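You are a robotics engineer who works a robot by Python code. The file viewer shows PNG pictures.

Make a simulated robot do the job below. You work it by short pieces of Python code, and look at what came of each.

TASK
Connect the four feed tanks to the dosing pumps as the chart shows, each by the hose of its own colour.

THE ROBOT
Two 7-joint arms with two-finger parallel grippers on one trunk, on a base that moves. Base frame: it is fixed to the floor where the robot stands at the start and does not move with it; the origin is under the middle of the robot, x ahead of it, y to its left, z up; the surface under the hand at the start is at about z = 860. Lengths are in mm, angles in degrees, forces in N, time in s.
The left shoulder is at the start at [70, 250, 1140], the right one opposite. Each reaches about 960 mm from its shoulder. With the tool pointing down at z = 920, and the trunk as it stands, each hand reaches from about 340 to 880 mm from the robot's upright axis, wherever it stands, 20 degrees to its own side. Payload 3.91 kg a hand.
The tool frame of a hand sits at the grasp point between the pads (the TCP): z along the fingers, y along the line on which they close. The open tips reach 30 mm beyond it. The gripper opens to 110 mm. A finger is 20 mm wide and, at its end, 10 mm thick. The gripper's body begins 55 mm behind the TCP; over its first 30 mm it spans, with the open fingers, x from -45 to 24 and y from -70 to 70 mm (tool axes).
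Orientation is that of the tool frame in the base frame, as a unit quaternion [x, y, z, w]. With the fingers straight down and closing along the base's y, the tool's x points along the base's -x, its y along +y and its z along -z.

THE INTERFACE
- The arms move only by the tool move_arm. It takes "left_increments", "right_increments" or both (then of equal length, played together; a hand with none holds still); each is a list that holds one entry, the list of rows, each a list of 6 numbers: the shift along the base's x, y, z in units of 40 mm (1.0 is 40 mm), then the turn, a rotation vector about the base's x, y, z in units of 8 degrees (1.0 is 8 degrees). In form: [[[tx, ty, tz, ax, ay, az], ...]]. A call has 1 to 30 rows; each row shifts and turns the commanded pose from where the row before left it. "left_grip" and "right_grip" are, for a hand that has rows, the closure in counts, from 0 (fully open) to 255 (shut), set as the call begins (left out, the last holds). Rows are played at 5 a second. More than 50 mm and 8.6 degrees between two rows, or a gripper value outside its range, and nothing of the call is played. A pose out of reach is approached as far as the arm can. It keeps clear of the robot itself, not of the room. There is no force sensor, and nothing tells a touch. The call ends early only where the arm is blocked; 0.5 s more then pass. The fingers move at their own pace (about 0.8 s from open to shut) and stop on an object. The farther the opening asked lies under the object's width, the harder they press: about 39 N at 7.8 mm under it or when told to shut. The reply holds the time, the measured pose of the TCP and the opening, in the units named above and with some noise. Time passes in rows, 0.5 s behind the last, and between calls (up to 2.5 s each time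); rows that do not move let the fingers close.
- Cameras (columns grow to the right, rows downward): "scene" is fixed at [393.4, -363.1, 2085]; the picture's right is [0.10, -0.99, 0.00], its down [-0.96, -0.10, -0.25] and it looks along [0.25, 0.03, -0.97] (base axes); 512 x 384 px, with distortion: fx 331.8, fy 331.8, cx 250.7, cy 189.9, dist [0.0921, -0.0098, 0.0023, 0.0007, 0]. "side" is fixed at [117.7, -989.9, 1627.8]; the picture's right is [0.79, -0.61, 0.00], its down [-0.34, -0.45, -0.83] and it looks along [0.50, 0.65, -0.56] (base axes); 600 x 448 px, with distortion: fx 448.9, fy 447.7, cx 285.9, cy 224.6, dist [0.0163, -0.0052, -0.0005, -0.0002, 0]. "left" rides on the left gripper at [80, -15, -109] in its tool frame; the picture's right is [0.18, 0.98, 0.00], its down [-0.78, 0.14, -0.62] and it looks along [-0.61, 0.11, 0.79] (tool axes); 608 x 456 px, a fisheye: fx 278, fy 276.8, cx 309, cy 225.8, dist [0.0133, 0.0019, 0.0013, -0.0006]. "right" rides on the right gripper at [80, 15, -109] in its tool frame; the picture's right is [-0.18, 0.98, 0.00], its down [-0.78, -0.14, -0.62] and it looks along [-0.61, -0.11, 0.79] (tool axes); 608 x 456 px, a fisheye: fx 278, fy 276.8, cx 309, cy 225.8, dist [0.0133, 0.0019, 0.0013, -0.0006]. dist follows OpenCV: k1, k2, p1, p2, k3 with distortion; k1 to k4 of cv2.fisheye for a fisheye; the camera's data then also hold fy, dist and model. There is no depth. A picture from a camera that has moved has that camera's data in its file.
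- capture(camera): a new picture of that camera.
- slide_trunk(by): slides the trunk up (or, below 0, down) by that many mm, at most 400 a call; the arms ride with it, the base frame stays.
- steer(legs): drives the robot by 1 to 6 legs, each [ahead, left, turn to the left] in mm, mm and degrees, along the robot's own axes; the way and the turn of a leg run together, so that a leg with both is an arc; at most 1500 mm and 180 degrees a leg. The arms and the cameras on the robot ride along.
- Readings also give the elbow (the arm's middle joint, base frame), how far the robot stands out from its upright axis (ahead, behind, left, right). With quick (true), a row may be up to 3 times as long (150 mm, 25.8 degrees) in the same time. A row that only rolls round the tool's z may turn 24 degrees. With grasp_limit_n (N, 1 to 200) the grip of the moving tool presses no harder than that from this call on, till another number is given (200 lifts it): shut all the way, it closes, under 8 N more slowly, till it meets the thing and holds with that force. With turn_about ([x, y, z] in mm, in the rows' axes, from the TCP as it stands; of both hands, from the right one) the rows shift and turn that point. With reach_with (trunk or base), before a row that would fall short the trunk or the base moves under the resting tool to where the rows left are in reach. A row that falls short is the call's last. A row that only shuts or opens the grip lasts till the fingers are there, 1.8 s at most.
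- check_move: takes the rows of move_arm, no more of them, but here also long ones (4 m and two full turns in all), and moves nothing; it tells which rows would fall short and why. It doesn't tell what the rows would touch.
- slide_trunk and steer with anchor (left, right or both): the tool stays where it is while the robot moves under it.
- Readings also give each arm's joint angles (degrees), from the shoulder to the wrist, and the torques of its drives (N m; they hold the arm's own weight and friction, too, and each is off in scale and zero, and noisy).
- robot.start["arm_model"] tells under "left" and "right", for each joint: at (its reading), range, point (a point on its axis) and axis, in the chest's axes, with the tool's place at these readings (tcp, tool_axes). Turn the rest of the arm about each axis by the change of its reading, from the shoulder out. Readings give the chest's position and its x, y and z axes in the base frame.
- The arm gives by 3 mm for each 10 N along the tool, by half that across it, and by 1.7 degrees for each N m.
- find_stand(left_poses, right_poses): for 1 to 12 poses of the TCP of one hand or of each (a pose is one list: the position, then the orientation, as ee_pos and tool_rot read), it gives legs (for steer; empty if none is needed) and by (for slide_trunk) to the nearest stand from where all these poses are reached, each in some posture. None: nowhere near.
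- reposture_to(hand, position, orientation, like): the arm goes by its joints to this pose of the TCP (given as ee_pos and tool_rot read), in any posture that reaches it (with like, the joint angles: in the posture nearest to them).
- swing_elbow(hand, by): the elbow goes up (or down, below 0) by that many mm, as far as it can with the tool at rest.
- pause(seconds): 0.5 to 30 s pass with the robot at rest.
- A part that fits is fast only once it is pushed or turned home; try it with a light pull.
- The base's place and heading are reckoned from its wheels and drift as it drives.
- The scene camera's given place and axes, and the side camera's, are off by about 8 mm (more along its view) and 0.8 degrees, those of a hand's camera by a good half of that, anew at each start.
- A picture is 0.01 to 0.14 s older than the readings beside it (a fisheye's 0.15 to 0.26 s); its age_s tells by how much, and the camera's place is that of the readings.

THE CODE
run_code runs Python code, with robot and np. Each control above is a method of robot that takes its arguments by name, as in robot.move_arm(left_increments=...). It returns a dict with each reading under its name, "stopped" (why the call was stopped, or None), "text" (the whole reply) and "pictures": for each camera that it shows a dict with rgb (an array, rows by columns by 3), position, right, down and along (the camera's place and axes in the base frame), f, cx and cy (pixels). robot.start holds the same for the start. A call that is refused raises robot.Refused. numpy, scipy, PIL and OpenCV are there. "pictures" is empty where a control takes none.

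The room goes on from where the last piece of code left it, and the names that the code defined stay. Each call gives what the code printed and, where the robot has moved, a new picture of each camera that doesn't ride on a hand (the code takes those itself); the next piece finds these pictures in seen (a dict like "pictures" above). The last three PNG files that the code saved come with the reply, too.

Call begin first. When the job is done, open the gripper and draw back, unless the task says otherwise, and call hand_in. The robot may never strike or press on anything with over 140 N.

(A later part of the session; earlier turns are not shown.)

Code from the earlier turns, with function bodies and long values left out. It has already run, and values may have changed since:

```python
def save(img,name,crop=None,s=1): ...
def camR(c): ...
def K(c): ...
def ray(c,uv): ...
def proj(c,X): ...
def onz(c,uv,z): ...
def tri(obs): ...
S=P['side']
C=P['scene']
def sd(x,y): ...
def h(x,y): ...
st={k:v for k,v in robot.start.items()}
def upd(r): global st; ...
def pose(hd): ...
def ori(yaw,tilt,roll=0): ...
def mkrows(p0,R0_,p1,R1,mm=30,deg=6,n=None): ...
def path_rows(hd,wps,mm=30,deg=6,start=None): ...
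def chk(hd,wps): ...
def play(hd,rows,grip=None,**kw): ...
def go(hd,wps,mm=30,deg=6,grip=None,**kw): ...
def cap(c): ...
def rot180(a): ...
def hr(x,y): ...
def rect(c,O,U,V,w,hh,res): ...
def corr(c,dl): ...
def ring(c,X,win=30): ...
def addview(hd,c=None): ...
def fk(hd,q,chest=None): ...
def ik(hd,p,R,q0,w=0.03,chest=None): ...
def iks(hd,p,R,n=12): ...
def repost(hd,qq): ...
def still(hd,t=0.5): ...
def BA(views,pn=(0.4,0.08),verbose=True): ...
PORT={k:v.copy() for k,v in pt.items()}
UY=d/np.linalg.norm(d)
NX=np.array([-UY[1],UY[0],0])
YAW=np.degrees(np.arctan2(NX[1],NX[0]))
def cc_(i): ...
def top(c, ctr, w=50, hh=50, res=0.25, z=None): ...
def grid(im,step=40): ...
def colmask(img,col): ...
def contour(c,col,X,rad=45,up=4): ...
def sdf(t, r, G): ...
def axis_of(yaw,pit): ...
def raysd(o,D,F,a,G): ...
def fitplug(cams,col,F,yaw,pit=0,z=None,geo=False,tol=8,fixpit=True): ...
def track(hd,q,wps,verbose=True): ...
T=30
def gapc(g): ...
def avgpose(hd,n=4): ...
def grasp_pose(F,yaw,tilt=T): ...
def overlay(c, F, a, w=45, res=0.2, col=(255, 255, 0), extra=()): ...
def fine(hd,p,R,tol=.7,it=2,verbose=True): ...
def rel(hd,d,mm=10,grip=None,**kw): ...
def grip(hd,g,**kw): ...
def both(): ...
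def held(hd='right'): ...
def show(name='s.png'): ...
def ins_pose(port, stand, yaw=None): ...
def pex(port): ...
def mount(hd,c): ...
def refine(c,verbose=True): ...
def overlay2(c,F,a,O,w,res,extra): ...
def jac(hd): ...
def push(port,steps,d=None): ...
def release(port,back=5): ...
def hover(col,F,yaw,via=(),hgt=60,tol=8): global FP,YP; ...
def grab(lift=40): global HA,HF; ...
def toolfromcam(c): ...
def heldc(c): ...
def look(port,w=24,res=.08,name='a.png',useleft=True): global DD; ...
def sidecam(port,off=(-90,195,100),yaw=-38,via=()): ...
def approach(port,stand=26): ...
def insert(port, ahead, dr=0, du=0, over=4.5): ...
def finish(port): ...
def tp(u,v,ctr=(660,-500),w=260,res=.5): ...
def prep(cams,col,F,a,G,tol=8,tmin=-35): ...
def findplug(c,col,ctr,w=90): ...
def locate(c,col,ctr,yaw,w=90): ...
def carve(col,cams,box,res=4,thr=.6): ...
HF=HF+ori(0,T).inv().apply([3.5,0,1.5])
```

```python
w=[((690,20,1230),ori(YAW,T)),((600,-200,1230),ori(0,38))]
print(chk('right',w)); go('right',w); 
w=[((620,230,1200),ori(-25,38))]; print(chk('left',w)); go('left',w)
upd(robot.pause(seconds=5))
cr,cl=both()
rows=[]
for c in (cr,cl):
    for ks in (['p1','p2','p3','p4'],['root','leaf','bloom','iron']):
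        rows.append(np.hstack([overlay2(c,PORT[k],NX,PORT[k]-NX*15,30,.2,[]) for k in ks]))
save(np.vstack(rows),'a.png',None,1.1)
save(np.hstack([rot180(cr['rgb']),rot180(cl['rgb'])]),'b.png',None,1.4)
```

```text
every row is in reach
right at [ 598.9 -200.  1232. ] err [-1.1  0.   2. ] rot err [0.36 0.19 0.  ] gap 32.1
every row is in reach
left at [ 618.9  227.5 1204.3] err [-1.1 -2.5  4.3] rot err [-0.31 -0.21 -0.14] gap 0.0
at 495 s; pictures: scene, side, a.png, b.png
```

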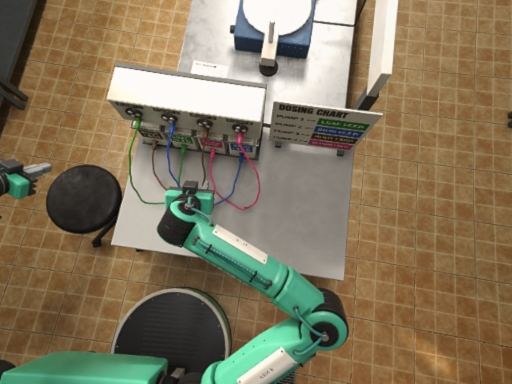

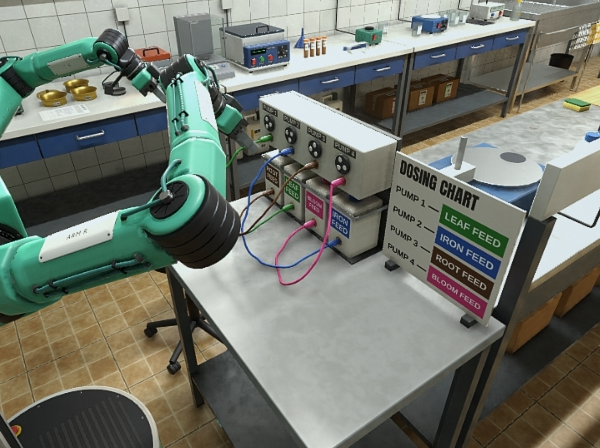

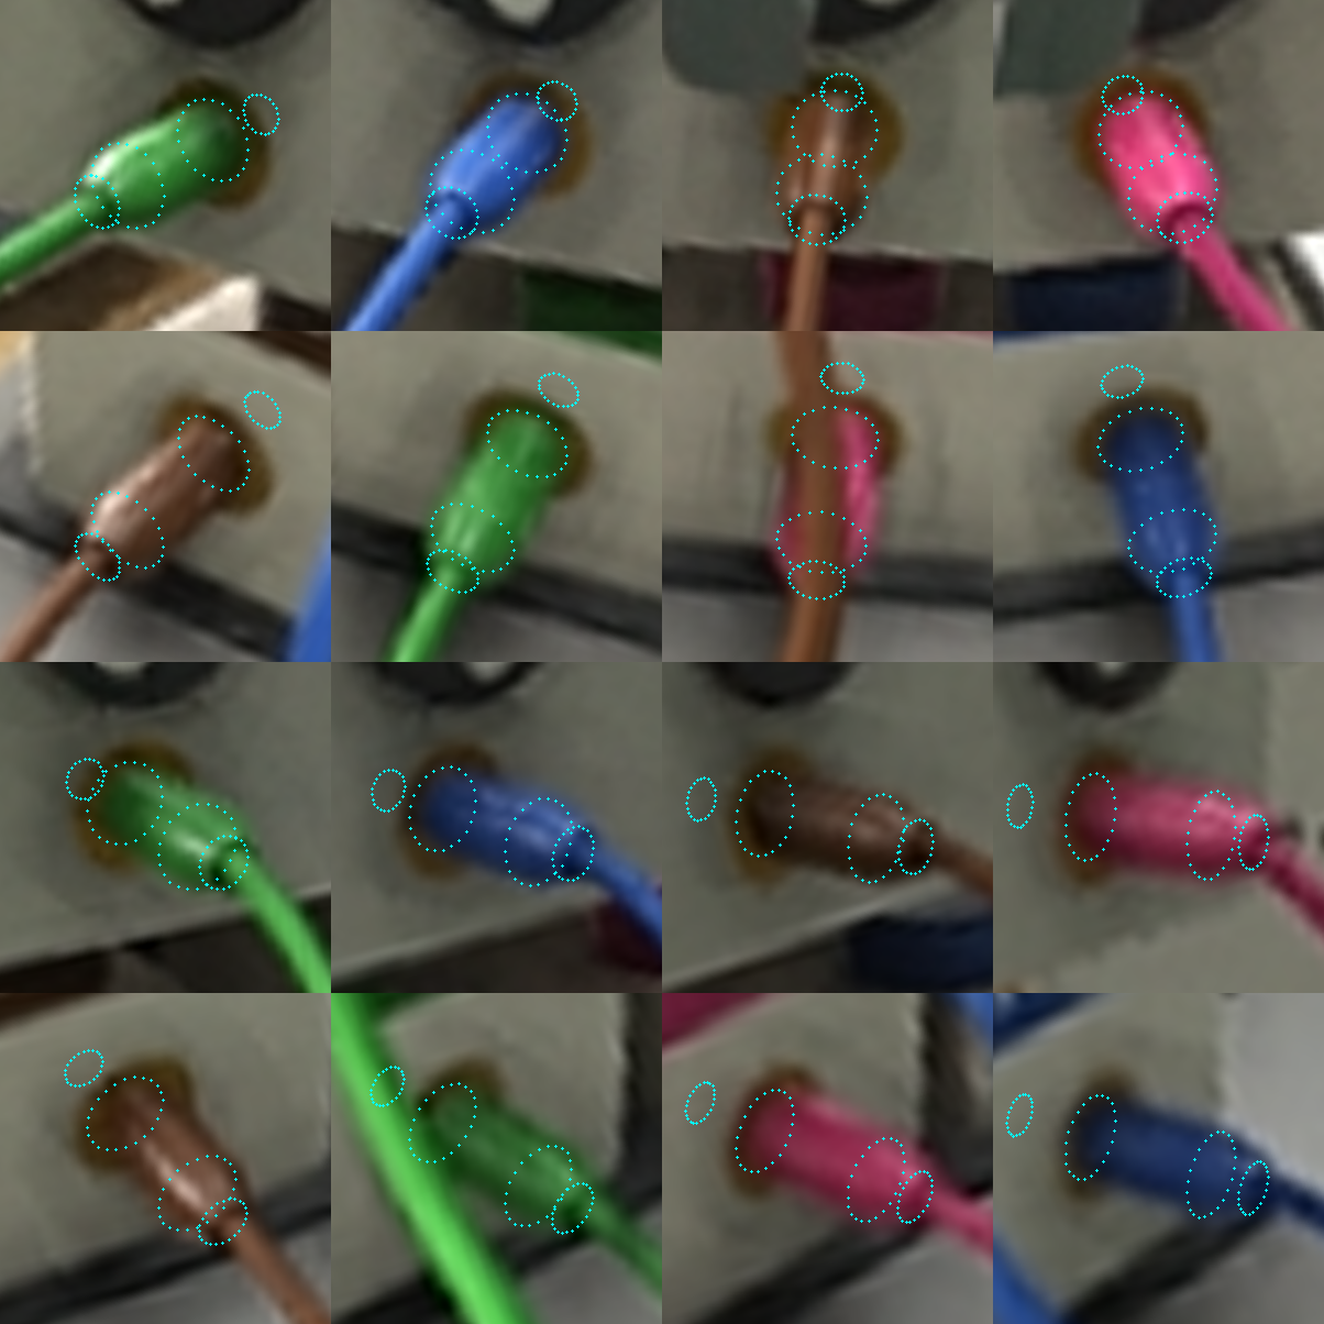

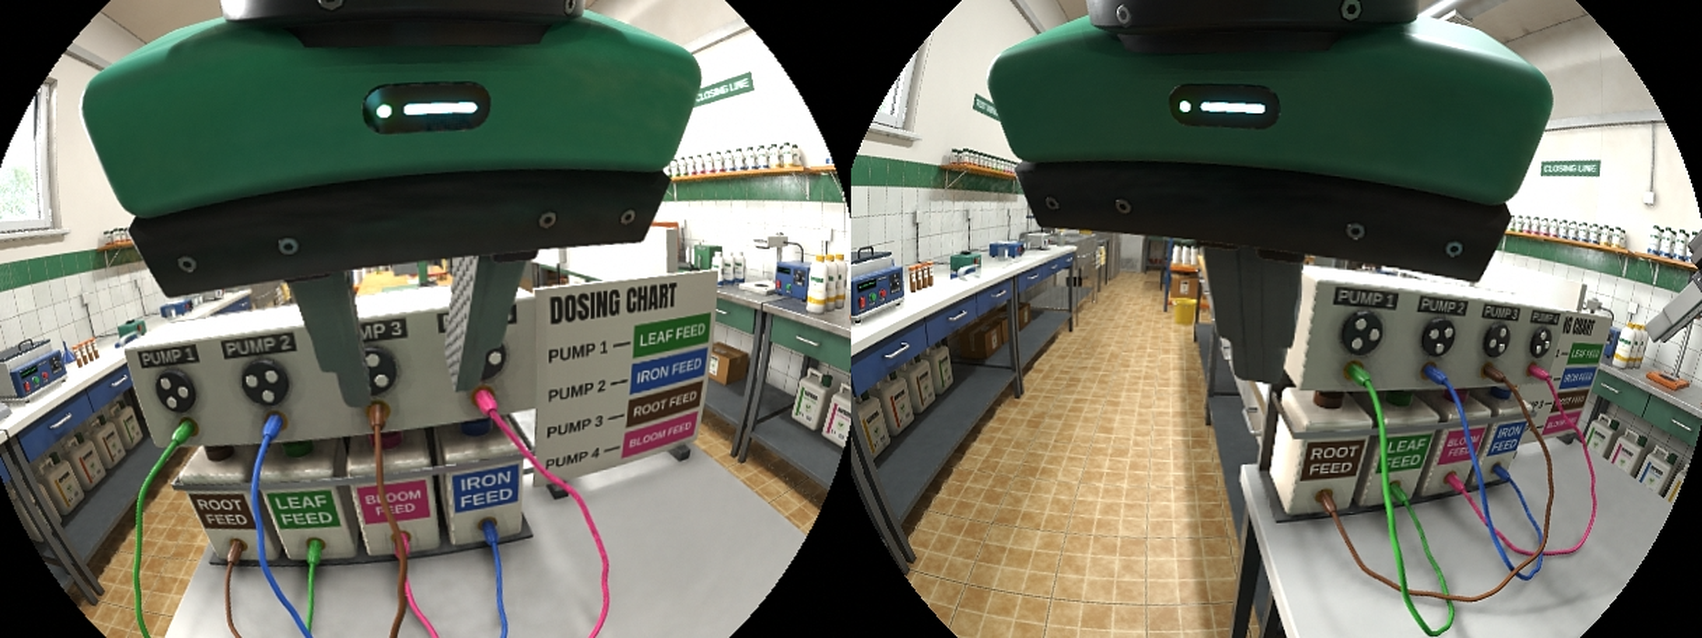

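```python
w=[((540,-430,1250),ori(0,30))]; print(chk('right',w)); go('right',w,grip=0)
w=[((550,230,1250),ori(-10,30))]; print(chk('left',w)); go('left',w,grip=0)
upd(robot.pause(seconds=2))
s=cap('side'); sc=cap('scene')
save(np.vstack([np.hstack([S['rgb'],s['rgb']]),np.hstack([np.pad(C['rgb'],((0,0),(44,44),(0,0))),np.pad(sc['rgb'],((0,0),(44,44),(0,0)))])]),'a.png',None,1.3)
print(st['left_finger_gap'],st['right_finger_gap'])
```

```text
every row is in reach
right at [ 543.8 -430.  1248.1] err [ 3.8  0.  -1.9] rot err [-0.14 -0.02  0.08] gap 109.6
every row is in reach
left at [ 551.6  231.  1249.5] err [ 1.6  1.  -0.5] rot err [ 0.29 -0.16 -0.01] gap 109.9
109.9 109.6
at 502 s; pictures: scene, side, a.png
```

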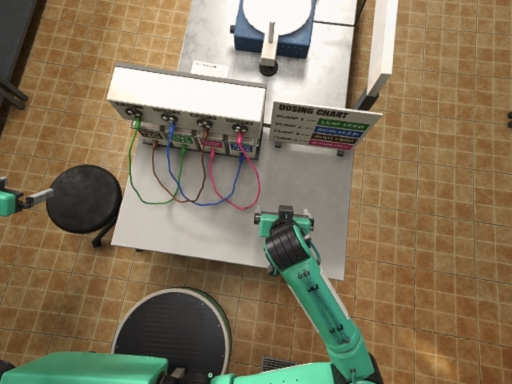

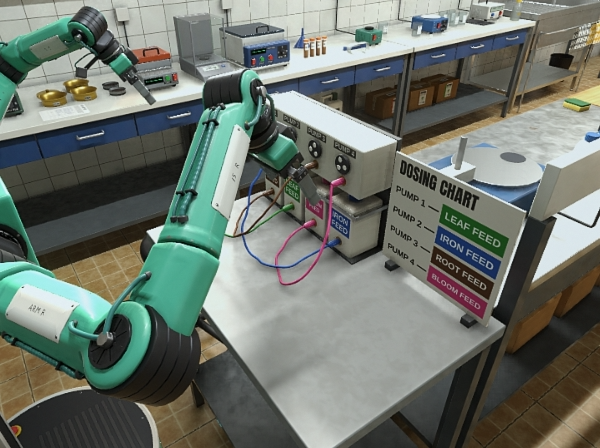

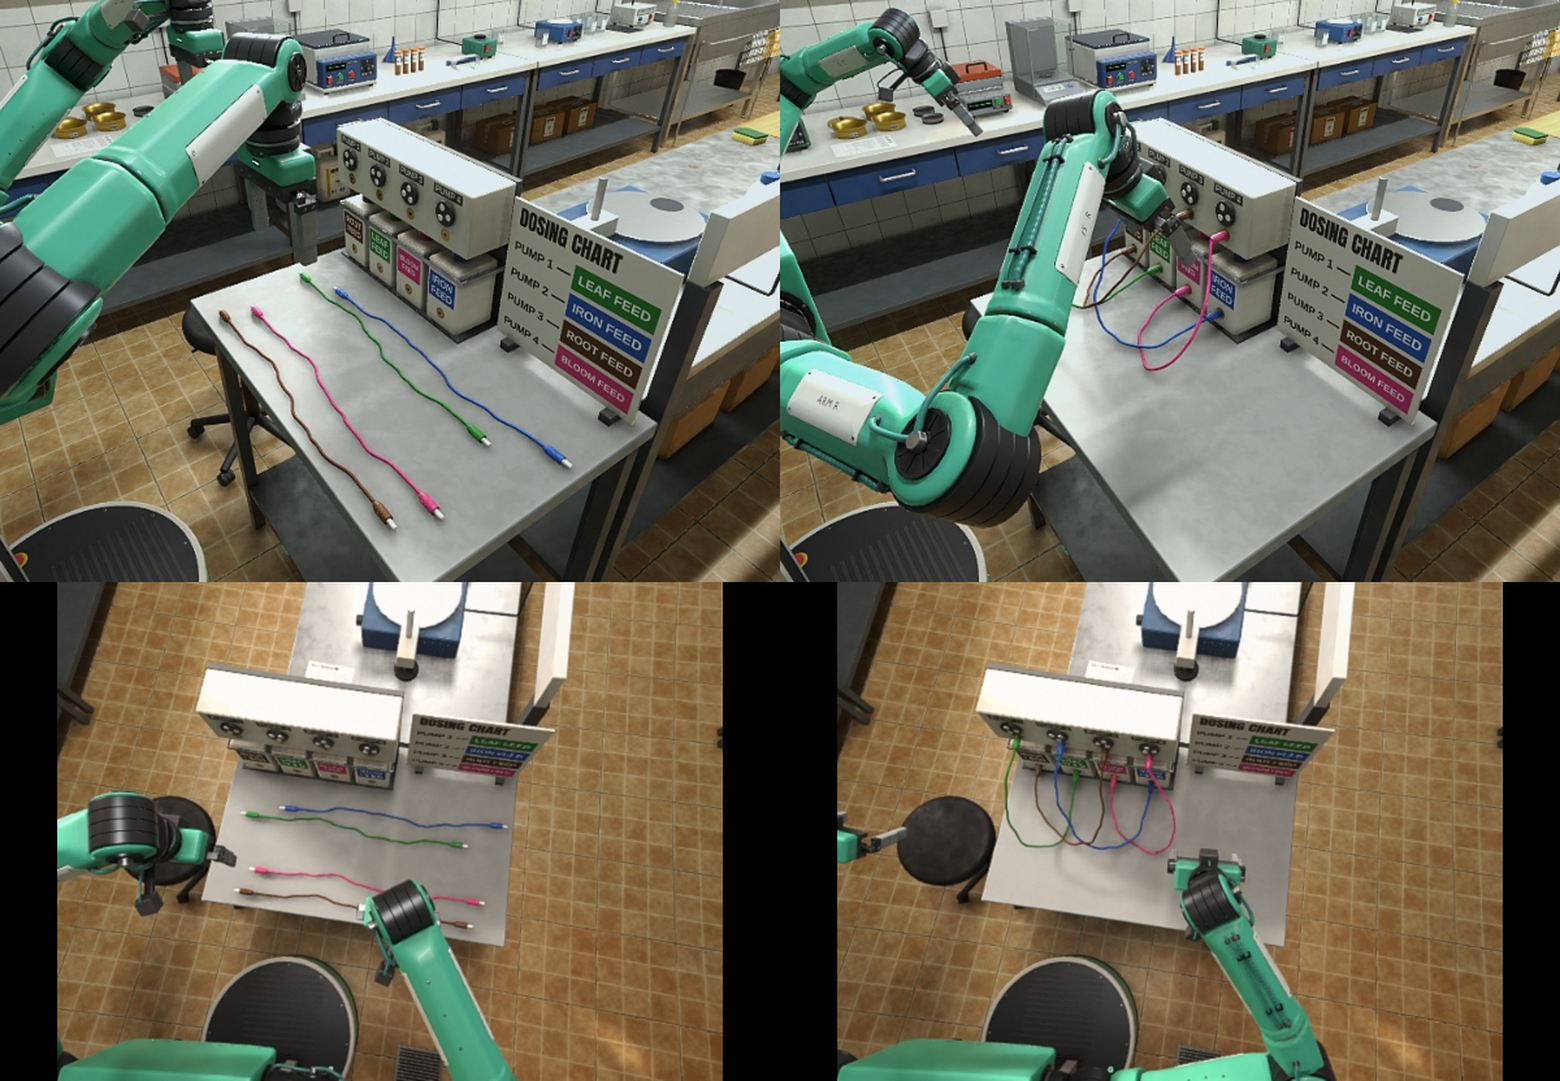

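Request:
hand_in()

```text
Handed in.
```

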